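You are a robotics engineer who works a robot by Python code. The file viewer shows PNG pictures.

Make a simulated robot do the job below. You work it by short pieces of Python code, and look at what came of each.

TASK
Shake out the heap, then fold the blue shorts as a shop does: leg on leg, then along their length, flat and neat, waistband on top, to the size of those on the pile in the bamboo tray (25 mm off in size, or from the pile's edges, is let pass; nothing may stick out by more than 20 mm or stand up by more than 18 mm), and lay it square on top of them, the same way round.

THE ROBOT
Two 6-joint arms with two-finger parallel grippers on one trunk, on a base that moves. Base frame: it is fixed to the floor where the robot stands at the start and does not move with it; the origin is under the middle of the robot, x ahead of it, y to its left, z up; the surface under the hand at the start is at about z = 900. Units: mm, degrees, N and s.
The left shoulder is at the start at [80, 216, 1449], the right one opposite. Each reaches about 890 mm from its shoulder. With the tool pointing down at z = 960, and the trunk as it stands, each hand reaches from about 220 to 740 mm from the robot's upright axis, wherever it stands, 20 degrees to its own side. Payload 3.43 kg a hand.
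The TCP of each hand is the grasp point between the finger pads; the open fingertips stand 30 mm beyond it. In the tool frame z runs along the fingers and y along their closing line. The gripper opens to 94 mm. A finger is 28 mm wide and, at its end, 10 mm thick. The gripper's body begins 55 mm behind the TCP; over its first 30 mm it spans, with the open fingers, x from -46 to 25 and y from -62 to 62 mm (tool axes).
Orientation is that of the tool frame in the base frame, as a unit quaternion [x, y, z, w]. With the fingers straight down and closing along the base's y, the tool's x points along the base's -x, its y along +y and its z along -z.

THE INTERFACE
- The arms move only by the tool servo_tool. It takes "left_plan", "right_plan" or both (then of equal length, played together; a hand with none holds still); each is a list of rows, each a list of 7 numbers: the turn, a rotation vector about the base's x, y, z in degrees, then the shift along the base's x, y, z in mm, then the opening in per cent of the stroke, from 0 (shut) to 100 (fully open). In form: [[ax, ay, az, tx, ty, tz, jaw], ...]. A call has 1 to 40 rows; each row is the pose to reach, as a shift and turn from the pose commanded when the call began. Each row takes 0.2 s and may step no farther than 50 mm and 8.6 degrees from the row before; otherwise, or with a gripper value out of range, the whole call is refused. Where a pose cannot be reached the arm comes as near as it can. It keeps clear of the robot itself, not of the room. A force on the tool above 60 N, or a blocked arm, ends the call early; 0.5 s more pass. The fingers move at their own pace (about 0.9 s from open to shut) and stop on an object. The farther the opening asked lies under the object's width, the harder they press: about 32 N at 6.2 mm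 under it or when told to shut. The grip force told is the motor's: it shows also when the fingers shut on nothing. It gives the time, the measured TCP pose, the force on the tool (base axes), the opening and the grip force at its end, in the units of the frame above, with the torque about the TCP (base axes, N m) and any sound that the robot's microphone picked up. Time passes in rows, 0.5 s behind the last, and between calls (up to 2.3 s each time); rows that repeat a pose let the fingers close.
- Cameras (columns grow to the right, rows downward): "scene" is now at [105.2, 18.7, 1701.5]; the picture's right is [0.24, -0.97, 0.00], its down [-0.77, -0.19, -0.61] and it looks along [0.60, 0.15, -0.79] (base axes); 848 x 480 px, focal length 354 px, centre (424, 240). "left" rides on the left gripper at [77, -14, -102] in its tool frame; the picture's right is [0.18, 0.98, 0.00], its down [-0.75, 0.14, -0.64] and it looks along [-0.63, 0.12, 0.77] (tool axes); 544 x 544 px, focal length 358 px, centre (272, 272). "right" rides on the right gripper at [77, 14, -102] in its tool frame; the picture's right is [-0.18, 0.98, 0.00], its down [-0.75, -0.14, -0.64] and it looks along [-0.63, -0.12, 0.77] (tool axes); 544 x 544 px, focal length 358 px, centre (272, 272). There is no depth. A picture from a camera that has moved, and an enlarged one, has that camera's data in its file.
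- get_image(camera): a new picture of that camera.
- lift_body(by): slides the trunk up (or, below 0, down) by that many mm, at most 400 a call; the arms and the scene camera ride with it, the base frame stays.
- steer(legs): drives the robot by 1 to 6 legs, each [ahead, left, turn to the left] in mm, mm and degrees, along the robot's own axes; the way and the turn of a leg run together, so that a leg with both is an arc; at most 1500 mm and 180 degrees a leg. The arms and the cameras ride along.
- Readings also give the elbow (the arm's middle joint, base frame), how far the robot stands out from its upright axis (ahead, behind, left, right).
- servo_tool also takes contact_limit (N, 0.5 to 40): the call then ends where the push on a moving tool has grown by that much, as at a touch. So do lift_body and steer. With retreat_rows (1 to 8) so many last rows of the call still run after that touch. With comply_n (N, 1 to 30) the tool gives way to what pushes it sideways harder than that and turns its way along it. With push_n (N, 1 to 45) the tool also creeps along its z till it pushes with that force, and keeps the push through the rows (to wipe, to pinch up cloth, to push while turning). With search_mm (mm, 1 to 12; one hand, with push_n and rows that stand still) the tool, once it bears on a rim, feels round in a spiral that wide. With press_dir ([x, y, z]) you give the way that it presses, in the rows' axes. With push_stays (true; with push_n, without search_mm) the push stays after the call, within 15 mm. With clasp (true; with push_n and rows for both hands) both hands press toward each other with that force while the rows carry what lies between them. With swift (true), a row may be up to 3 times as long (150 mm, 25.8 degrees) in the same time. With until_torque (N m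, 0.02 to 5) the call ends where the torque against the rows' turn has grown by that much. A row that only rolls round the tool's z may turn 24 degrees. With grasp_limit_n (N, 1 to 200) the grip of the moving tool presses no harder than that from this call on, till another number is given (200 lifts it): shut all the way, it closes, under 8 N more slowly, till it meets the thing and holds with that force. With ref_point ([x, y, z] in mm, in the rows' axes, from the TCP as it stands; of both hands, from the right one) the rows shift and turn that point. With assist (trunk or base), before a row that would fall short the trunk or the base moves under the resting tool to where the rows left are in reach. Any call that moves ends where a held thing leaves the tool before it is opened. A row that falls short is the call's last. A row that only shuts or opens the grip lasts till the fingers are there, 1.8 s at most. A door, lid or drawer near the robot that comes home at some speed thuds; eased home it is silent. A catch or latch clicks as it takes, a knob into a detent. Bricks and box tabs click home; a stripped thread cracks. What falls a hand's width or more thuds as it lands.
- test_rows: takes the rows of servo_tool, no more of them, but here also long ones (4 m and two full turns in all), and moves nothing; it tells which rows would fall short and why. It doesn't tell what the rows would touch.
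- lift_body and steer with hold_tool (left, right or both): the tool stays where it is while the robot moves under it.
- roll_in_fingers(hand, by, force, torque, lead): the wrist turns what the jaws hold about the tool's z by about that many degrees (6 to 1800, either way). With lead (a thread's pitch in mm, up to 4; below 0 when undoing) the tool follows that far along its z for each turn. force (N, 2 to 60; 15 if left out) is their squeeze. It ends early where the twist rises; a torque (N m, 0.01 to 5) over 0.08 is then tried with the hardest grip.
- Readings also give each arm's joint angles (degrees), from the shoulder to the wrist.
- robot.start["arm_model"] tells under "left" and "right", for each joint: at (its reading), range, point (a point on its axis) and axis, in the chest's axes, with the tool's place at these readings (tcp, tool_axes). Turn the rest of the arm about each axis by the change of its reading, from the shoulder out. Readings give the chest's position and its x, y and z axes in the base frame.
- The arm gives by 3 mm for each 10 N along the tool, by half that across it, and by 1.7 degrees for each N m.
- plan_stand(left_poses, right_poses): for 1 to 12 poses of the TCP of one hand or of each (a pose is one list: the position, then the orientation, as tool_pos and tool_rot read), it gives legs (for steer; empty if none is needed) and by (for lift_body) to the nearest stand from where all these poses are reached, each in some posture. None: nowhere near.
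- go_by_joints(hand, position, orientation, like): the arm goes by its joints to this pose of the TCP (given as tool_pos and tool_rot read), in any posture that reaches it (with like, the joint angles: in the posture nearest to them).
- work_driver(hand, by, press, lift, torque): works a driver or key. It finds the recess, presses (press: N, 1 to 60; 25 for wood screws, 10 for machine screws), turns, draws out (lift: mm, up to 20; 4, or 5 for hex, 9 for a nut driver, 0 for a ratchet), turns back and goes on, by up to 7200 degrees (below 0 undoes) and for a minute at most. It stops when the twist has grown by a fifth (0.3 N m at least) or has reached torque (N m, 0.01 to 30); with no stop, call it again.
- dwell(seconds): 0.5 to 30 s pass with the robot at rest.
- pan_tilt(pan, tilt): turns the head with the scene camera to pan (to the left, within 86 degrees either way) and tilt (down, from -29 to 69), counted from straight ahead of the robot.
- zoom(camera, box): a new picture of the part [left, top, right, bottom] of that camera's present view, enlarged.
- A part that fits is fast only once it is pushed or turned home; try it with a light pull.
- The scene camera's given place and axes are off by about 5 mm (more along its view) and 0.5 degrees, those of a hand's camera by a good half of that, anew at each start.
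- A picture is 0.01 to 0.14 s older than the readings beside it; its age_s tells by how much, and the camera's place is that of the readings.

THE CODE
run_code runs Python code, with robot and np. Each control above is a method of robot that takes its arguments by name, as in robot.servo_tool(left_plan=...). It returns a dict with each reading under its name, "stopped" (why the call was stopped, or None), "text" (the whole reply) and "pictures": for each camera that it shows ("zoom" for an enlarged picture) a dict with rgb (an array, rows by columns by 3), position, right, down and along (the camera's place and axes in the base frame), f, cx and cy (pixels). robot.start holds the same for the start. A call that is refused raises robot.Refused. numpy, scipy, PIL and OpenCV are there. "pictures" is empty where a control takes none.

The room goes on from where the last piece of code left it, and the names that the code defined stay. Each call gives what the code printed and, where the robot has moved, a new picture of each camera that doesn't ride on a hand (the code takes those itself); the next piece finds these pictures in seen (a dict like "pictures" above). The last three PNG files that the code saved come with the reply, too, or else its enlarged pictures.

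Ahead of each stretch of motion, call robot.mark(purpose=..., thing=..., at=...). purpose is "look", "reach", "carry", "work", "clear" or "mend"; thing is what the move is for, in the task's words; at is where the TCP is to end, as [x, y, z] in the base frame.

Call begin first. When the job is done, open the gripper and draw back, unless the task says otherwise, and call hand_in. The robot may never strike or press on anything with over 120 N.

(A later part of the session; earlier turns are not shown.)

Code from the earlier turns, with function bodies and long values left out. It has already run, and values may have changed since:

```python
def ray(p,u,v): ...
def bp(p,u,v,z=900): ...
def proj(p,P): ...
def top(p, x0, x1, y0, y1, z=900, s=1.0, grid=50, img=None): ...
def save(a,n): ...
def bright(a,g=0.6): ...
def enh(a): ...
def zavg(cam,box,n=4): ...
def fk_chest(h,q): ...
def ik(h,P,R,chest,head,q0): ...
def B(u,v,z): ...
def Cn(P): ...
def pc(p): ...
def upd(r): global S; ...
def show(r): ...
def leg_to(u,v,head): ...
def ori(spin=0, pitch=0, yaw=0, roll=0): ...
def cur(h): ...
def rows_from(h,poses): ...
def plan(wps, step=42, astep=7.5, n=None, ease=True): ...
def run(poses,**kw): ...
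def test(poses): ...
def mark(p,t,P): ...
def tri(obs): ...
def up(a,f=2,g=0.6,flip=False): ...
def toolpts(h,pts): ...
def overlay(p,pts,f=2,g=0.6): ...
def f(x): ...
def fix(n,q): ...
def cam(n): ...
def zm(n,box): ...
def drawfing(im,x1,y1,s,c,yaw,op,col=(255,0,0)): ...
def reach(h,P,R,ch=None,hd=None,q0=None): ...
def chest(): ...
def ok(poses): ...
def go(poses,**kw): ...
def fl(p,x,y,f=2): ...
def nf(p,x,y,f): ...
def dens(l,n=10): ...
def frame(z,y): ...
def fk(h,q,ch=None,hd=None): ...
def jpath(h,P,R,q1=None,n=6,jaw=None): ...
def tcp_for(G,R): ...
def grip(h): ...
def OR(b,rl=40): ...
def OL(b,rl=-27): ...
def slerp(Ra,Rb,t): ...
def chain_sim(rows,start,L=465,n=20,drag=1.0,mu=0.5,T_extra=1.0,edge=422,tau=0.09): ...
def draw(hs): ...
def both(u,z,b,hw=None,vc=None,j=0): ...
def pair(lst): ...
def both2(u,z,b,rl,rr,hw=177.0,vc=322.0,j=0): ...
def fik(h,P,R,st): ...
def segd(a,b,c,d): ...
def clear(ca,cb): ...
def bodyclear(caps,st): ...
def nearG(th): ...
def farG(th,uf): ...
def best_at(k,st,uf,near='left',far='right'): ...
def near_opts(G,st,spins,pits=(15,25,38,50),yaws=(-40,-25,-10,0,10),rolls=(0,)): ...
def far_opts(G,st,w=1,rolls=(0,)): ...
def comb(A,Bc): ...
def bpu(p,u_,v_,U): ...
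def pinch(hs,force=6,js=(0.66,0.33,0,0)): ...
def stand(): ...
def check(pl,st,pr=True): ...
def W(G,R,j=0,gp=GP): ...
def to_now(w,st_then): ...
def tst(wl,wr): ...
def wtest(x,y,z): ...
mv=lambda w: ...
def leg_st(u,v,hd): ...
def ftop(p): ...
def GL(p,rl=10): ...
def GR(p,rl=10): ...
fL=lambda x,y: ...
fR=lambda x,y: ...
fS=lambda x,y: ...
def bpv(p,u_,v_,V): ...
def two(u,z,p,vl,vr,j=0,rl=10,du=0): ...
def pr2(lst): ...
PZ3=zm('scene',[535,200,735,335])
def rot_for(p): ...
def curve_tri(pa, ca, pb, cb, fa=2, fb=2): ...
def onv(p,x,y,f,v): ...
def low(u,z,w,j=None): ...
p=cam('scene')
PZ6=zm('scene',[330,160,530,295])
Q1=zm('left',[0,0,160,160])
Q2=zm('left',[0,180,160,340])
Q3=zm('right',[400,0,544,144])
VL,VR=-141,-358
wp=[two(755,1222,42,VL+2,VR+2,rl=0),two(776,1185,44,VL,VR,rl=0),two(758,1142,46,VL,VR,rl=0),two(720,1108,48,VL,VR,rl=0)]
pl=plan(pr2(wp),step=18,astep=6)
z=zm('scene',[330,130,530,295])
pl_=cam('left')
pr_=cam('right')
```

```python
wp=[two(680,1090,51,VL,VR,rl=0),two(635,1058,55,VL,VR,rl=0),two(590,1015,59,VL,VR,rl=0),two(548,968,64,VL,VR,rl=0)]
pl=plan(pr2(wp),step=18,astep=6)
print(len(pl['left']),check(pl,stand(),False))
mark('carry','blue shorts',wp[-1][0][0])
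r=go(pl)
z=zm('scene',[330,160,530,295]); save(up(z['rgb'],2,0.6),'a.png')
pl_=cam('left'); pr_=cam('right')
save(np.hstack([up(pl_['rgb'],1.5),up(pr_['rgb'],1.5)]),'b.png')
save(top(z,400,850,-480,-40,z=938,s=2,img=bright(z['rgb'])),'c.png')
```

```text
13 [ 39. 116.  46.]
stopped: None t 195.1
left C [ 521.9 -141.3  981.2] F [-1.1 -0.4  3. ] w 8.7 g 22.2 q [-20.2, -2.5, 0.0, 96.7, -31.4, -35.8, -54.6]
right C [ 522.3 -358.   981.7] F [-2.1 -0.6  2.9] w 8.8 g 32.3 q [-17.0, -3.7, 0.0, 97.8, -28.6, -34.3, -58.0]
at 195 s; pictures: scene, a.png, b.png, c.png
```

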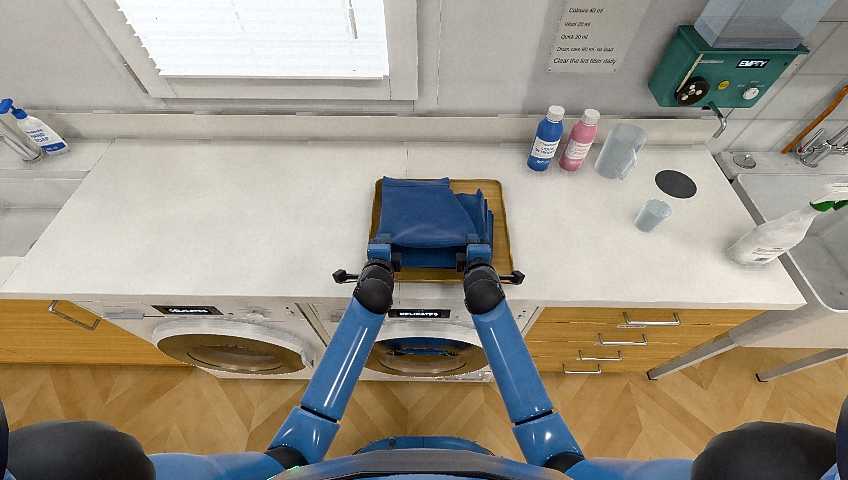

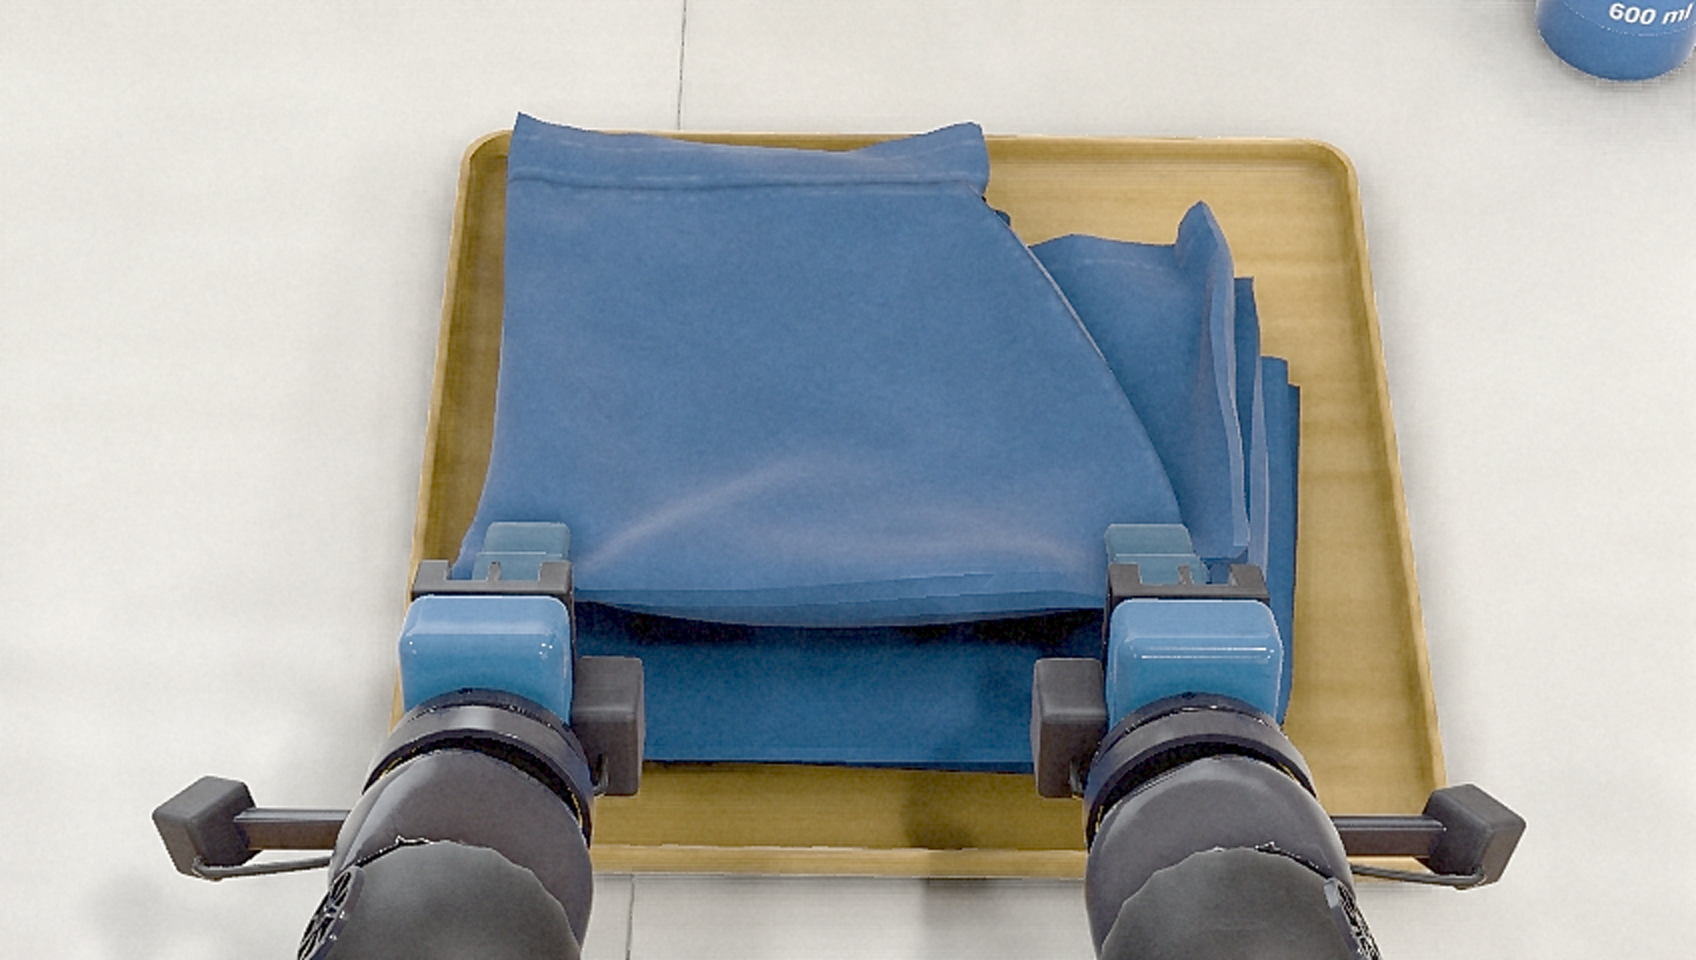

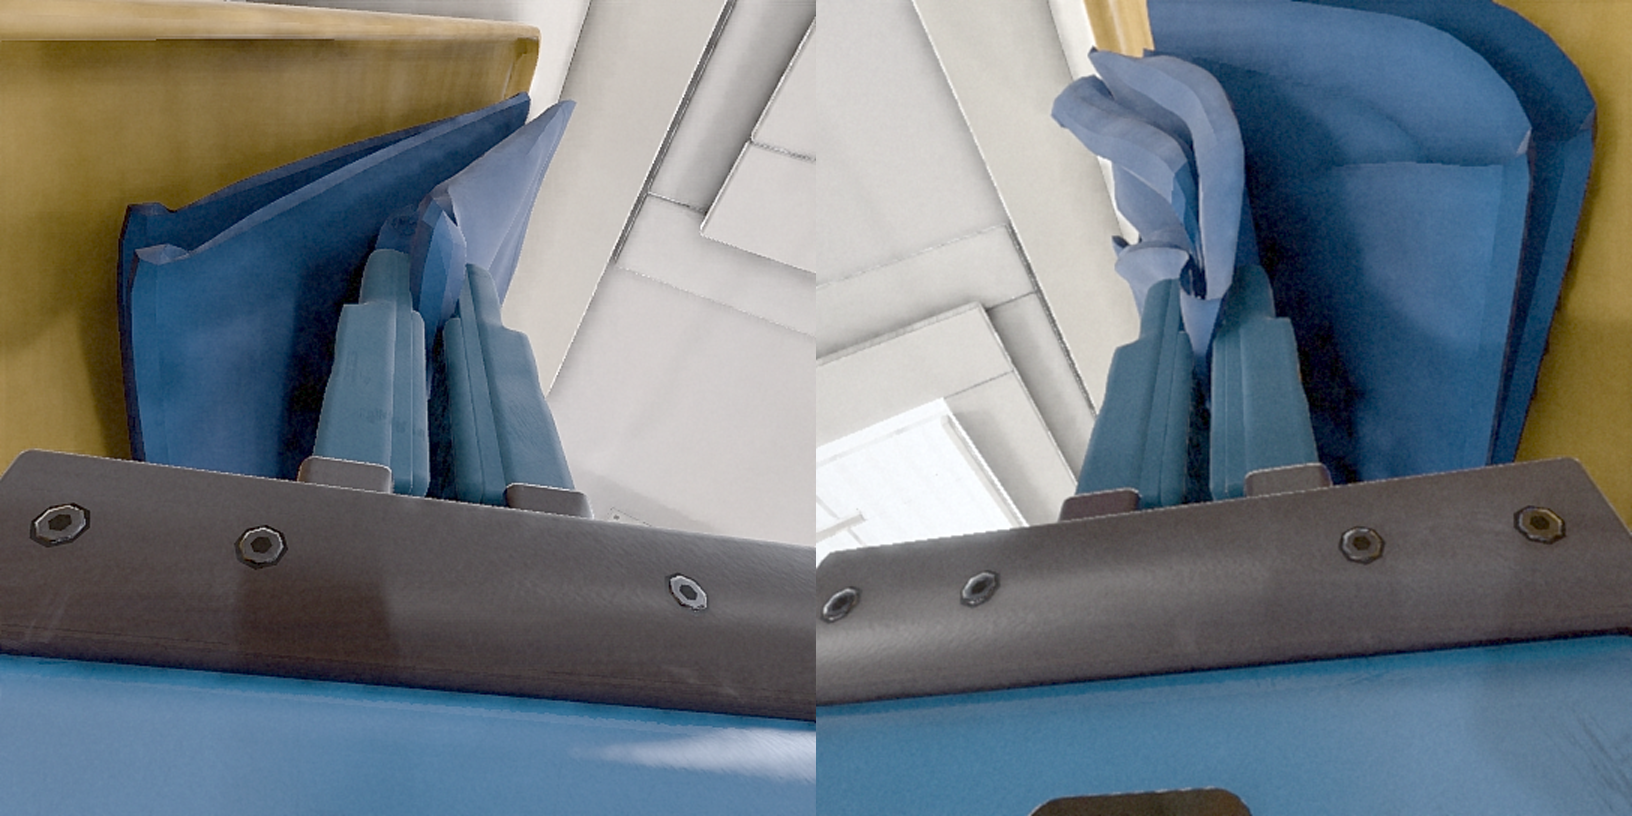

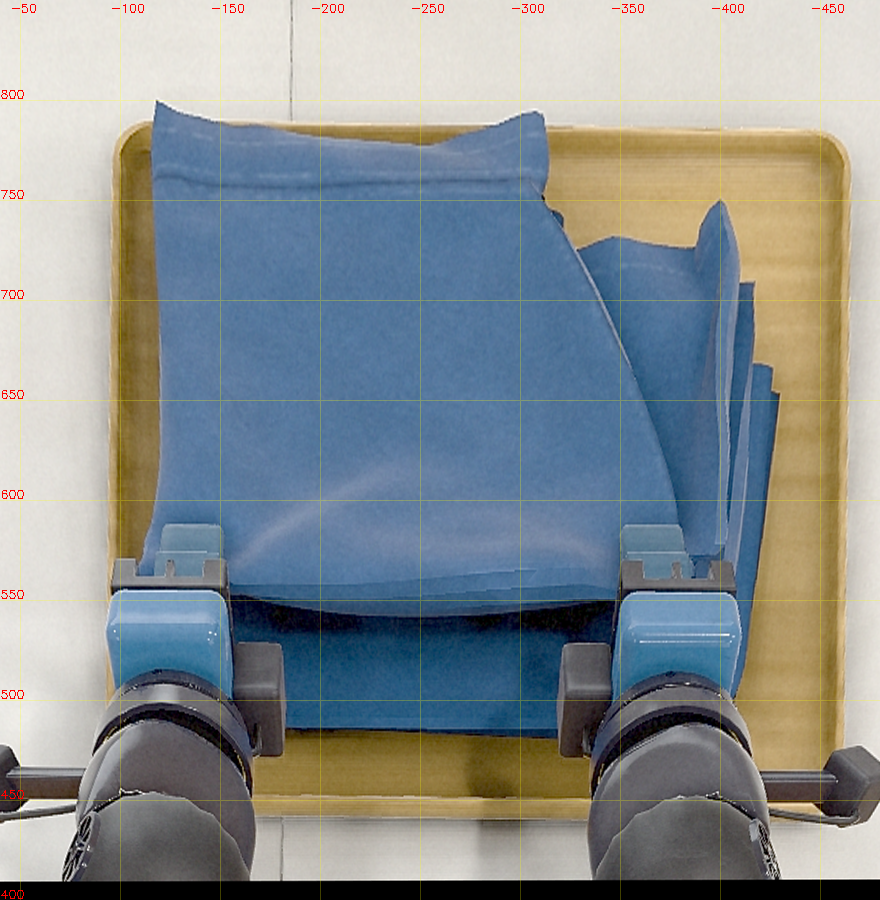

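```python
wp=[two(528,956,66,VL-1,VR-1,rl=0),two(518,948,68,VL-1.5,VR-1,rl=0)]
pl=plan(pr2(wp),step=10,astep=4)
print(len(pl['left']),check(pl,stand(),False))
mark('carry','blue shorts',wp[-1][0][0])
r=go(pl)
z=zm('scene',[330,160,530,295]); save(up(z['rgb'],2,0.6),'a.png')
pl_=cam('left'); pr_=cam('right')
save(np.hstack([up(pl_['rgb'],1.5),up(pr_['rgb'],1.5)]),'b.png')
save(top(z,400,850,-480,-40,z=938,s=2,img=bright(z['rgb'])),'c.png')
```

```text
4 [ 49. 116.  44.]
stopped: None t 196.6
left C [ 492.3 -141.8  960.5] F [ 1.6 -1.   4.8] w 8.5 g 21.5 q [-22.6, -7.3, 0.0, 95.0, -47.1, -28.9, -38.2]
right C [ 491.5 -359.3  959.7] F [-1.1 -1.2  2.9] w 8.8 g 32.0 q [-18.5, -8.8, 0.0, 96.7, -40.7, -26.8, -45.3]
at 197 s; pictures: scene, a.png, b.png, c.png
```

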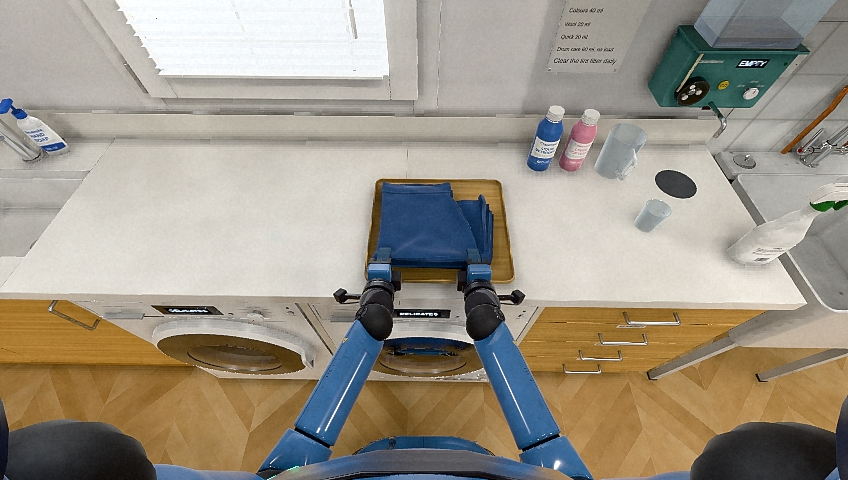

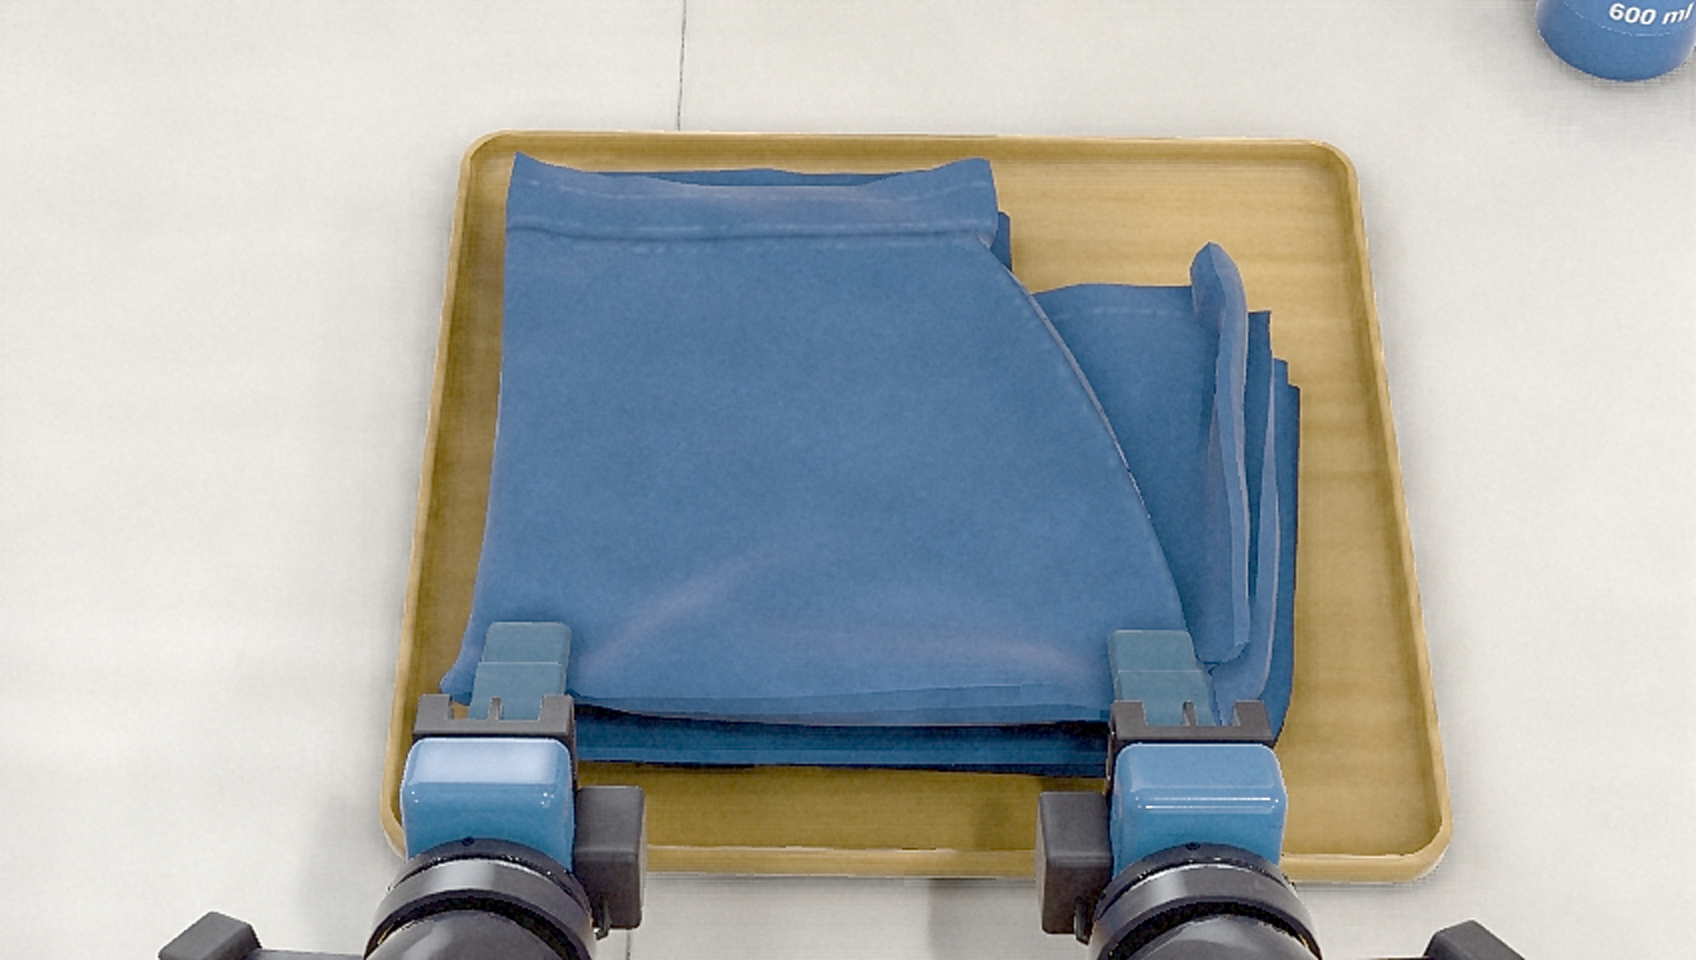

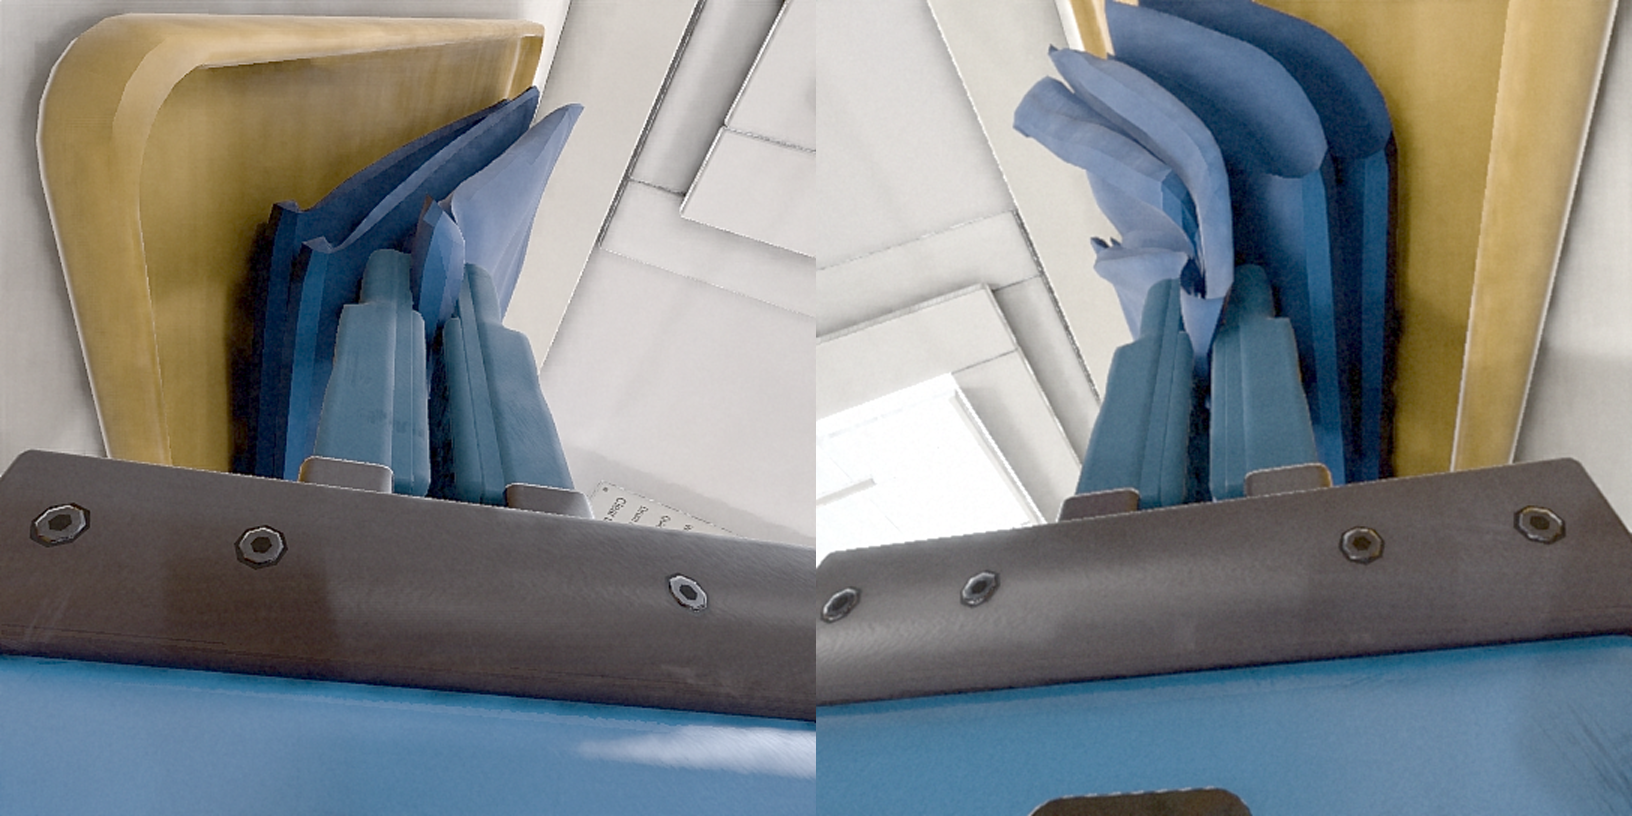

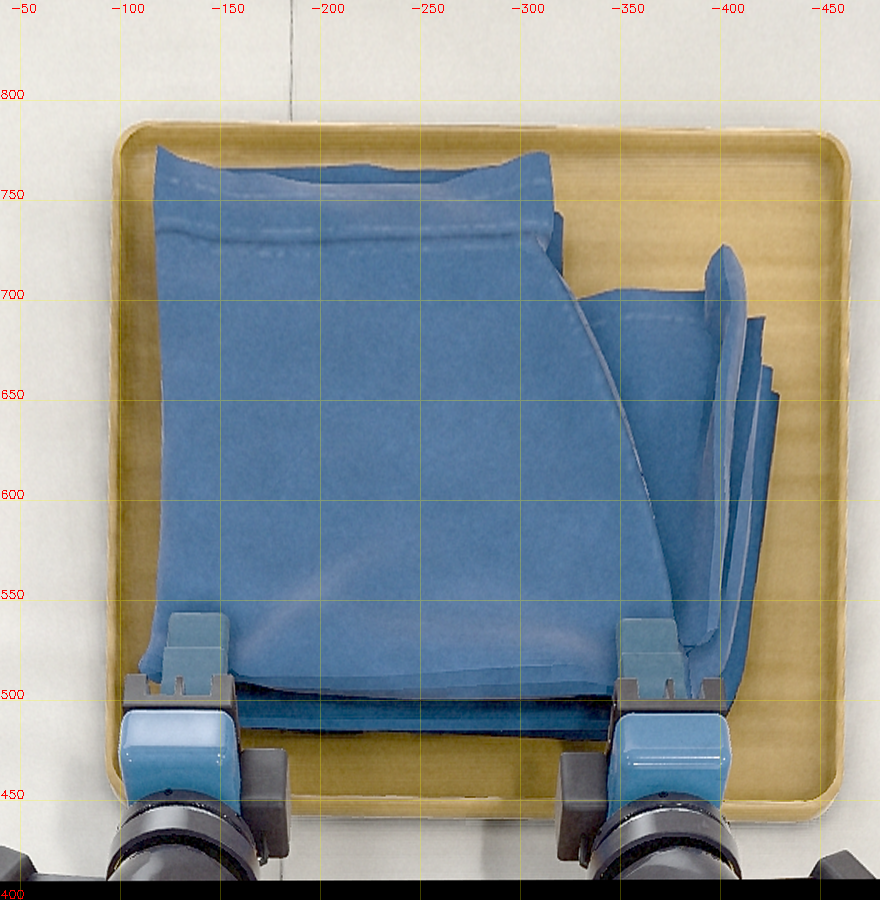

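```python
print('rim L',tri([nf(z,516,152,2),nf(pl_,583,106,1.5)]))
print('rim R',tri([nf(z,988,159,2),nf(pr_,1092-816,238,1.5)]))
print('fin',tri([nf(z,1210,243,2),nf(pr_,1015-816,125,1.5)]))
print('low corner',tri([nf(z,1270,311,2),nf(pr_,1050-816,46,1.5)]))
print('crotch',tri([nf(z,441,683,2),nf(pl_,427,198,1.5)]))
print('pile NL',tri([nf(PZ6,483,742,2),nf(pl_,303,243,1.5)]))
print('pile FL',tri([nf(PZ6,520,189,2),nf(pl_,537,88,1.5)]))
print('pile NR',tri([nf(PZ6,1250,760,2),nf(pr_,1327-816,160,1.5)]))
print('pile NR low',tri([nf(PZ6,1250,777,2),nf(pr_,1392-816,145,1.5)]))
```

```text
rim L (array([ 758.7, -119.4,  958. ]), [array([-2.9, -0.9]), array([-1.9,  2.8])])
rim R (array([ 752.6, -310.5,  958.3]), [array([-1.9,  1.3]), array([-1.4, -1.4])])
fin (array([ 690.7, -392.5,  978.3]), [array([-0.8,  0.4]), array([-0.7, -0.9])])
low corner (array([ 679.6, -418.6,  951.9]), [array([-0.4,  0.2]), array([-0.4, -0.5])])
crotch (array([ 511.2, -111. ,  948.9]), [array([-0.5, -0.3]), array([-1. ,  1.1])])
pile NL (array([ 500.5, -125.1,  925.3]), [array([0.5, 0.5]), array([ 1., -1.])])
pile FL (array([ 766.5, -117.9,  928.2]), [array([-3., -1.]), array([-1.8,  2.9])])
pile NR (array([ 495.5, -397.8,  923.2]), [array([ 0.1, -0.1]), array([0.2, 0.2])])
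pile NR low (array([ 494.9, -398.4,  909.2]), [array([-1.8,  1.9]), array([-4.3, -4. ])])
at 197 s; pictures: none, as the robot has not moved
```

```python
def rel(du,dz,j,p_=68): return two(518+du,948+dz,p_,VL-3.5,VR-3,j=j,rl=0)
P_=pr2([rel(1,6,20),rel(3,16,42),rel(1,20,46),rel(-10,20,46),rel(-24,21,46),rel(-40,24,46),rel(-52,34,46,66),rel(-56,46,46,63)])
print(check(P_,stand(),False))
mark('clear','blue shorts',P_['left'][-1][0])
r=go(P_)
z=zm('scene',[330,160,530,295]); save(up(z['rgb'],2,0.6),'a.png')
pl_=cam('left'); pr_=cam('right')
save(np.hstack([up(pl_['rgb'],1.5),up(pr_['rgb'],1.5)]),'b.png')
save(top(z,400,850,-480,-40,z=950,s=2,img=bright(z['rgb'])),'c.png')
```

```text
[ 32. 116.  44.]
stopped: None t 198.8
left C [ 434.9 -144.5 1005.8] F [-2.  -0.2  0.3] w 43.4 g 0.0 q [-27.2, -14.6, 0.0, 113.3, -35.0, -44.4, -50.3]
right C [ 434.9 -360.9 1007. ] F [-2.5 -1.3  1.1] w 43.4 g 0.1 q [-22.1, -16.6, 0.0, 114.8, -31.1, -41.3, -55.0]
at 199 s; pictures: scene, a.png, b.png, c.png
```

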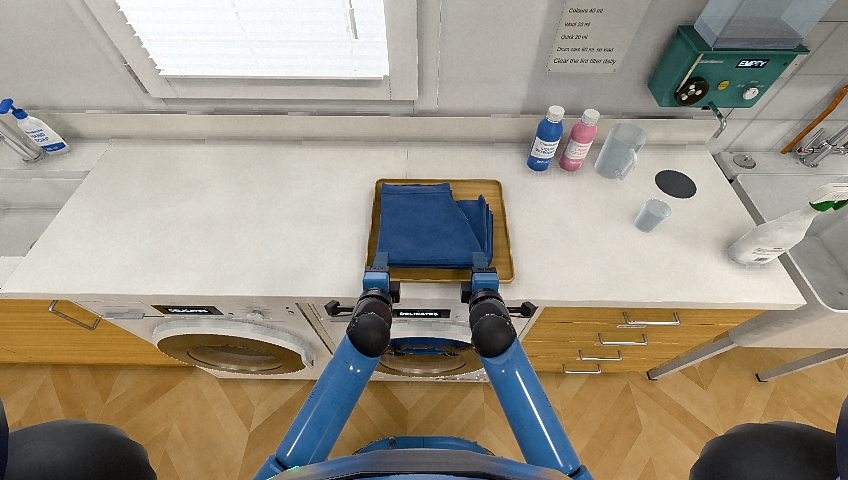

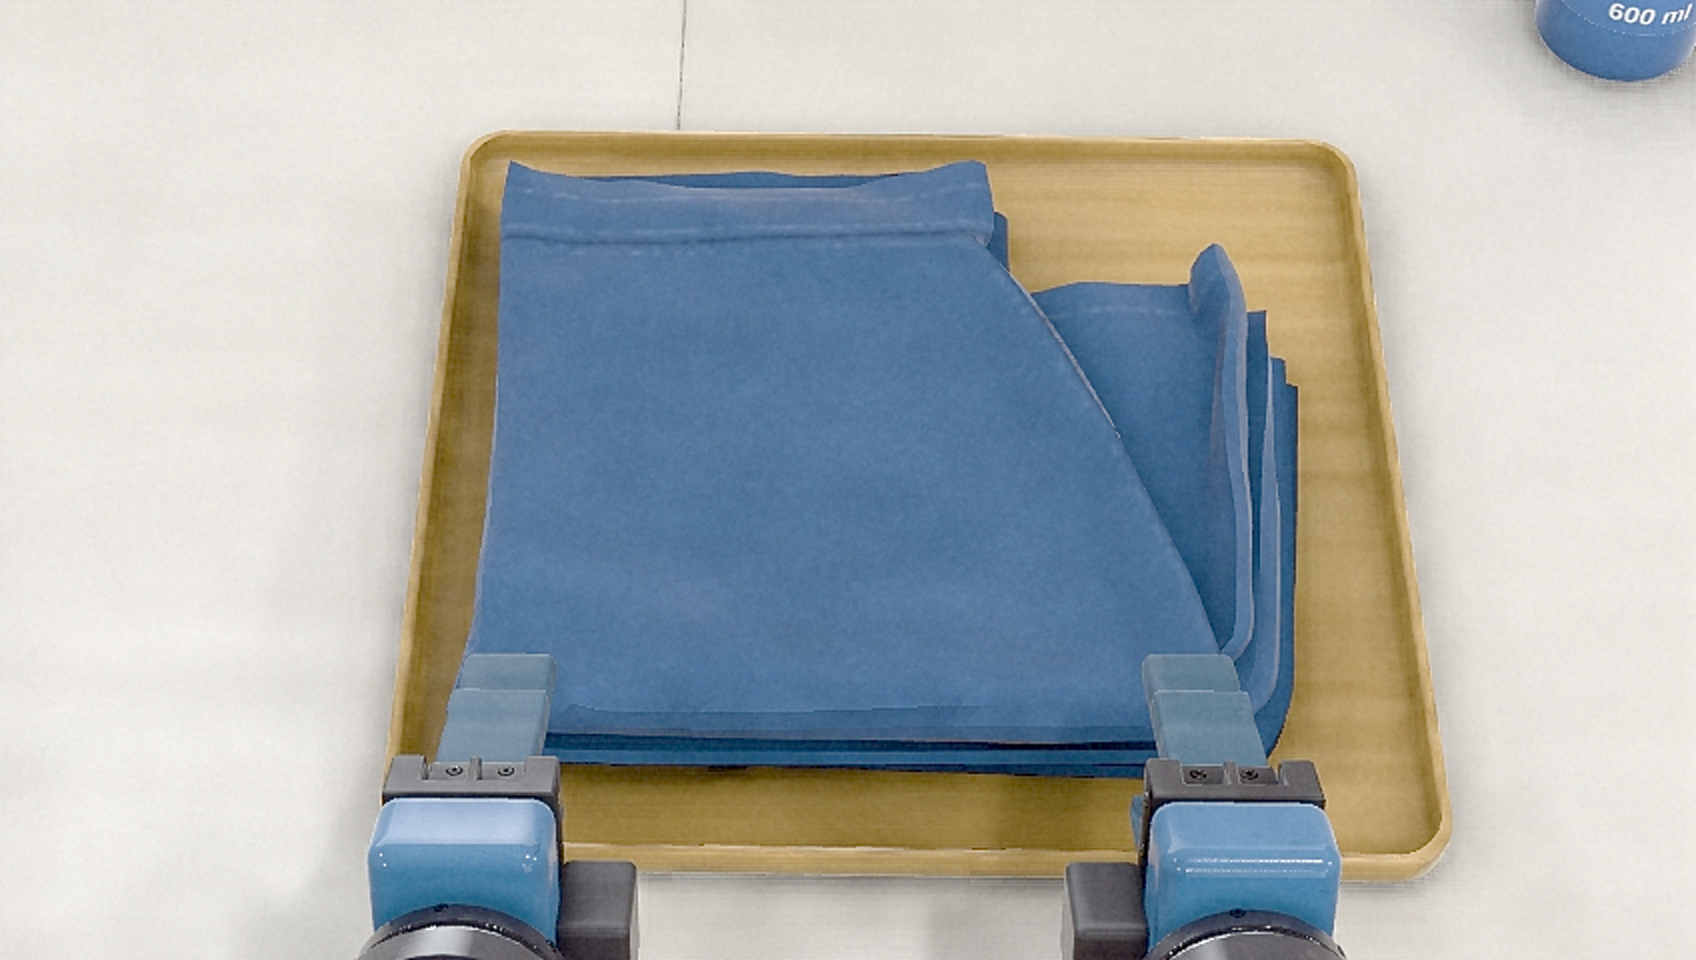

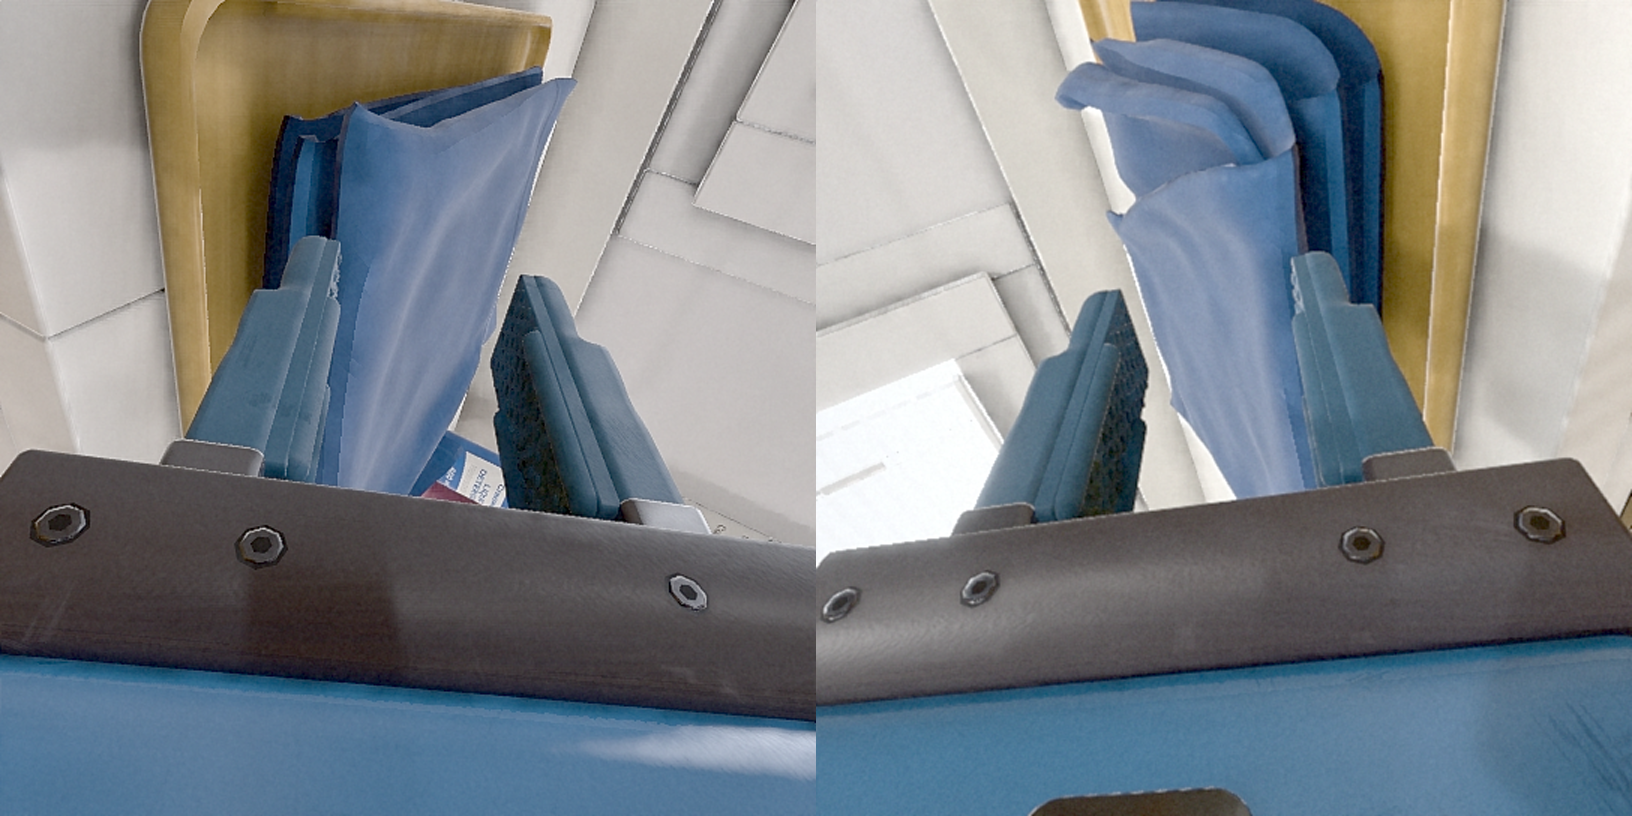

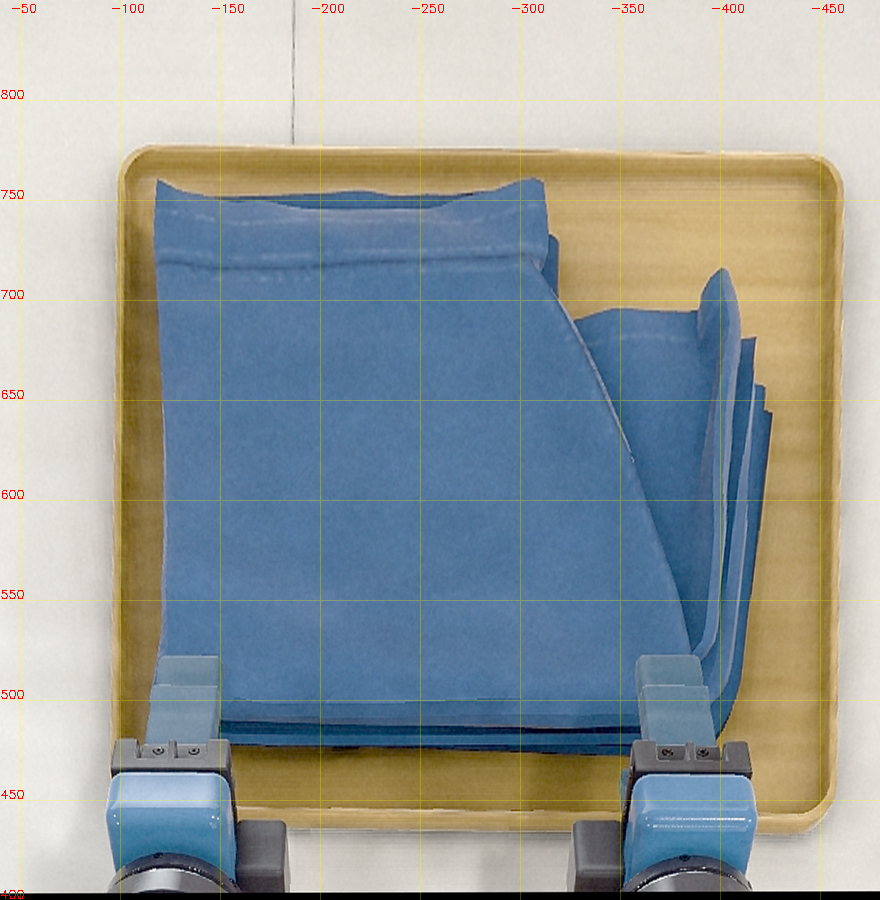

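```python
ZR=zm('right',[140,0,390,250]); ZL=zm('left',[160,10,410,260]); ZS=zm('scene',[430,175,510,275]); Z0=z; L0=pl_; R0p=pr_
save(up(ZR['rgb'],2),'a.png'); save(up(ZL['rgb'],2),'b.png'); save(up(ZS['rgb'],2),'c.png')
```

```text
at 199 s; pictures: a.png, b.png, c.png
```

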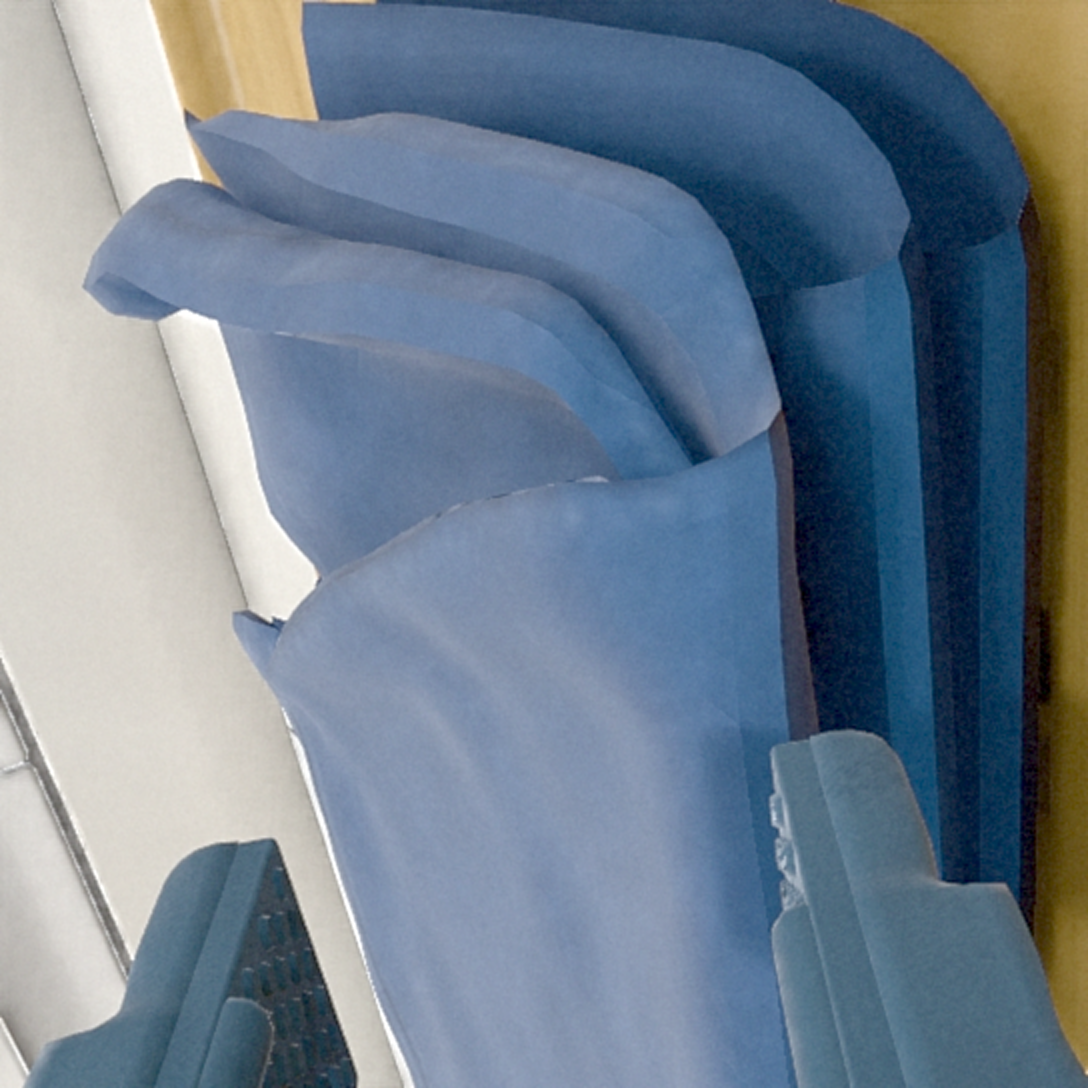

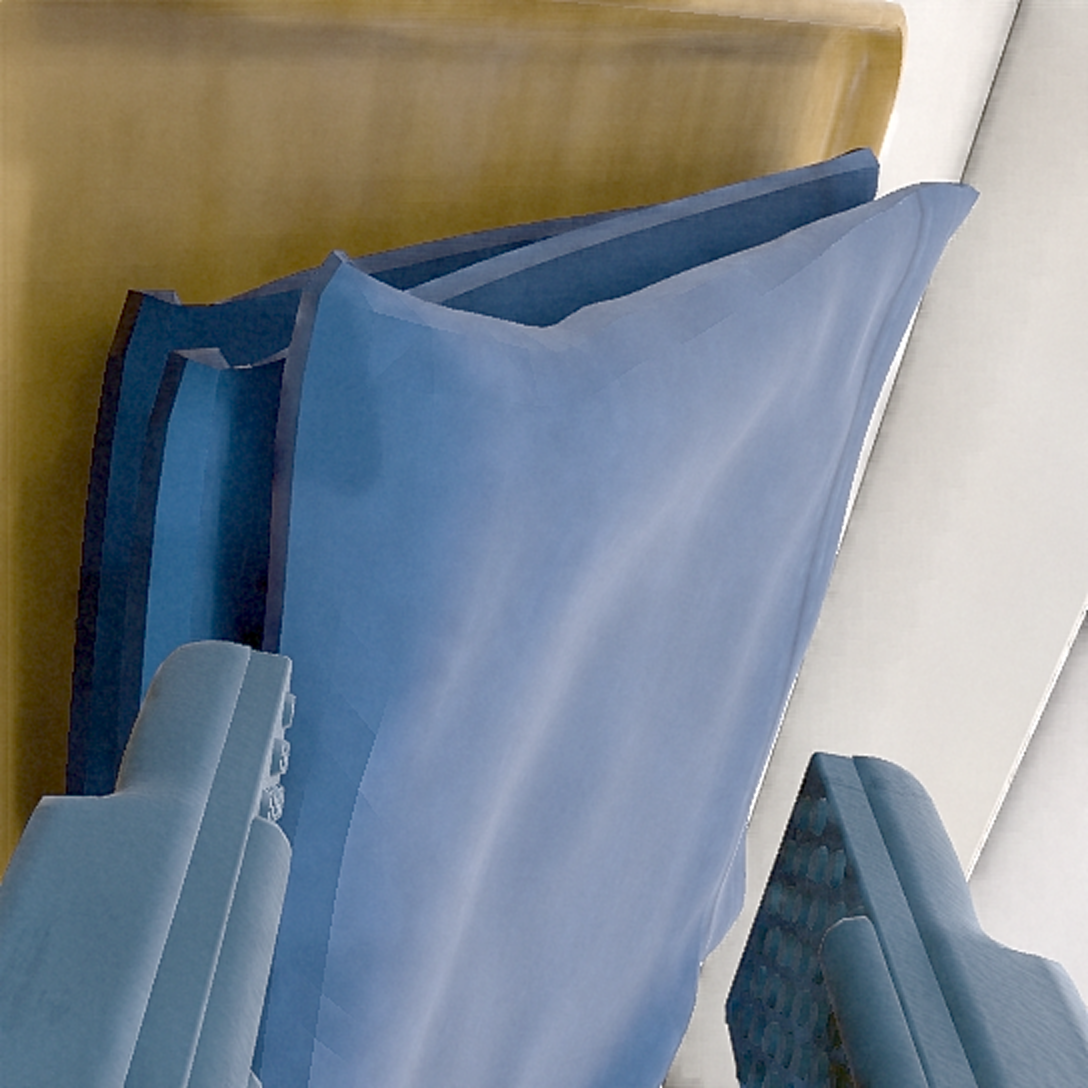

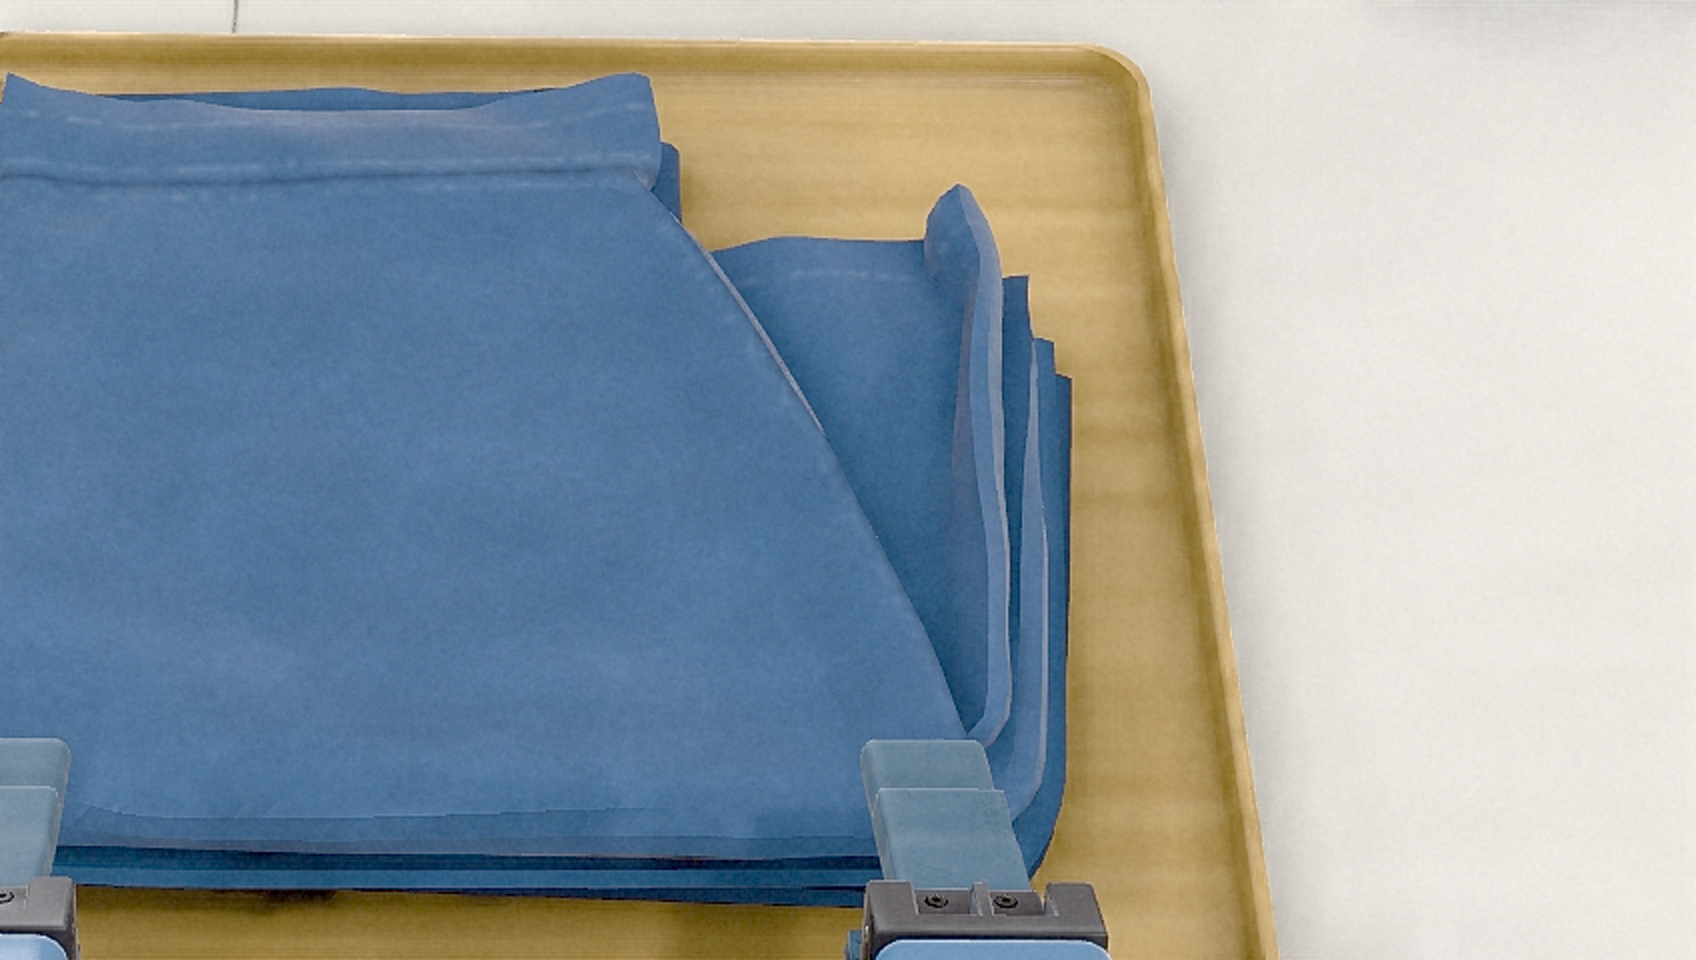

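```python
print('fin tip',tri([nf(ZS,960,184,2),nf(ZR,84,286,2)]))
print('low corner',tri([nf(ZS,1028,276,2),nf(ZR,185,110,2)]))
print('fin root',tri([nf(ZS,925,240,2),nf(ZR,218,320,2)]))
print('rimR',tri([nf(ZS,645,75,2),nf(ZR,234,611,2)]))
print('rimL',tri([nf(ZS,8,73,2),nf(ZL,979,192,2)]))
print('top flap edge'); curve_tri(ZS,[(712,252),(770,335),(825,435),(875,535),(925,635),(965,728)],ZR,[(275,645),(320,580),(380,545),(440,515),(520,490),(600,480),(660,476),(700,463),(770,428)])
print('fin top'); curve_tri(ZS,[(975,300),(975,400),(988,550),(990,680),(975,728)],ZR,[(84,286),(110,272),(180,308),(260,332),(350,338),(440,350),(510,368),(570,405),(620,475)])
print('hem'); curve_tri(ZS,[(900,240),(790,238),(730,248)],ZR,[(218,320),(240,390),(258,480),(275,520),(320,575)])
for q in [(338,250),(430,305),(545,328),(700,270),(860,205)]: print(q,onv(ZL,*q,2,-121))
```

```text
fin tip (array([ 692. , -394.8,  976.5]), [array([-1.7,  0.7]), array([-2. , -2.4])])
low corner (array([ 681.2, -417.6,  949.6]), [array([-0.7,  0.3]), array([-0.9, -1.1])])
fin root (array([ 688.9, -385.3,  954.5]), [array([-5.4,  2.5]), array([-6.1, -7.5])])
rimR (array([ 753.1, -309. ,  956.3]), [array([-1.6,  1. ]), array([-1.7, -1.6])])
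rimL (array([ 755.3, -116.8,  956.6]), [array([-4.7, -1.6]), array([-4.4,  6.4])])
top flap edge
(712, 252) [ 691.7 -327.2  947.5] 3.2 (319, 581)
(770, 335) [ 651.3 -340.2  958.2] 7.7 (319, 581)
(825, 435) [ 608.3 -352.4  968.8] 2.0 (319, 581)
(875, 535) [ 575.8 -363.9  967.6] 0.2 (372, 550)
(925, 635) [ 543.9 -374.6  967.2] 0.3 (436, 517)
(965, 728) [ 515.7 -382.6  966.1] 0.3 (518, 491)
fin top
(975, 300) [ 651.4 -396.6  974.6] 0.3 (135, 285)
(975, 400) [ 618.2 -393.9  971.8] 0.3 (206, 316)
(988, 550) [ 571.9 -393.8  966.2] 0.3 (333, 337)
(990, 680) [ 535.9 -392.1  958. ] 0.3 (491, 363)
(975, 728) [ 523.6 -387.6  953.9] 0.3 (571, 406)
hem
(900, 240) [ 692.7 -381.7  952.1] 0.7 (218, 320)
(790, 238) [ 692.  -349.7  953.8] 0.2 (260, 485)
(730, 248) [ 692.5 -332.8  948.7] 0.2 (304, 555)
(338, 250) [ 551. -121.  914.]
(430, 305) [ 539. -121.  936.]
(545, 328) [ 546. -121.  949.]
(700, 270) [ 614. -121.  945.]
(860, 205) [ 740. -121.  936.]
at 199 s; pictures: none, as the robot has not moved
```

```python
def tr(u,v,z,p=20,j=0,rl=0): return W((u,v,z),GR(p,rl),j,29)
a=plan({'right':[tr(560,-362,1025,44,10),tr(650,-364,1005,25),tr(674,-366,980,20)]},step=32,astep=7)['right']
a+=[tr(675,-370,971),tr(675,-383,969),tr(675,-394,964),tr(675,-401,957)]
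print(len(a),[round(fik('right',x[0],x[1],stand())[1]) for x in a])
mark('work','blue shorts',a[-1][0])
r=go({'right':a})
z=zm('scene',[430,160,530,280]); save(up(z['rgb'],2,0.6),'a.png')
pl_=cam('left'); pr_=cam('right')
save(np.hstack([up(pl_['rgb'],1.5),up(pr_['rgb'],1.5)]),'b.png')
```

```text
12 [31, 32, 36, 41, 36, 34, 26, 15, 14, 14, 14, 13]
stopped: None t 201.5
left C [ 434.6 -144.4 1005.8] F [-1.6 -0.1  0.6] w 43.4 g 0.0 q [-27.3, -14.6, 0.0, 113.2, -35.2, -44.4, -50.1]
right C [ 665.6 -400.9  984. ] F [-0.1  0.2  2.1] w 0.0 g 25.5 q [-5.2, 39.6, 0.0, 54.1, -1.9, -73.8, -84.4]
at 202 s; pictures: scene, a.png, b.png
```

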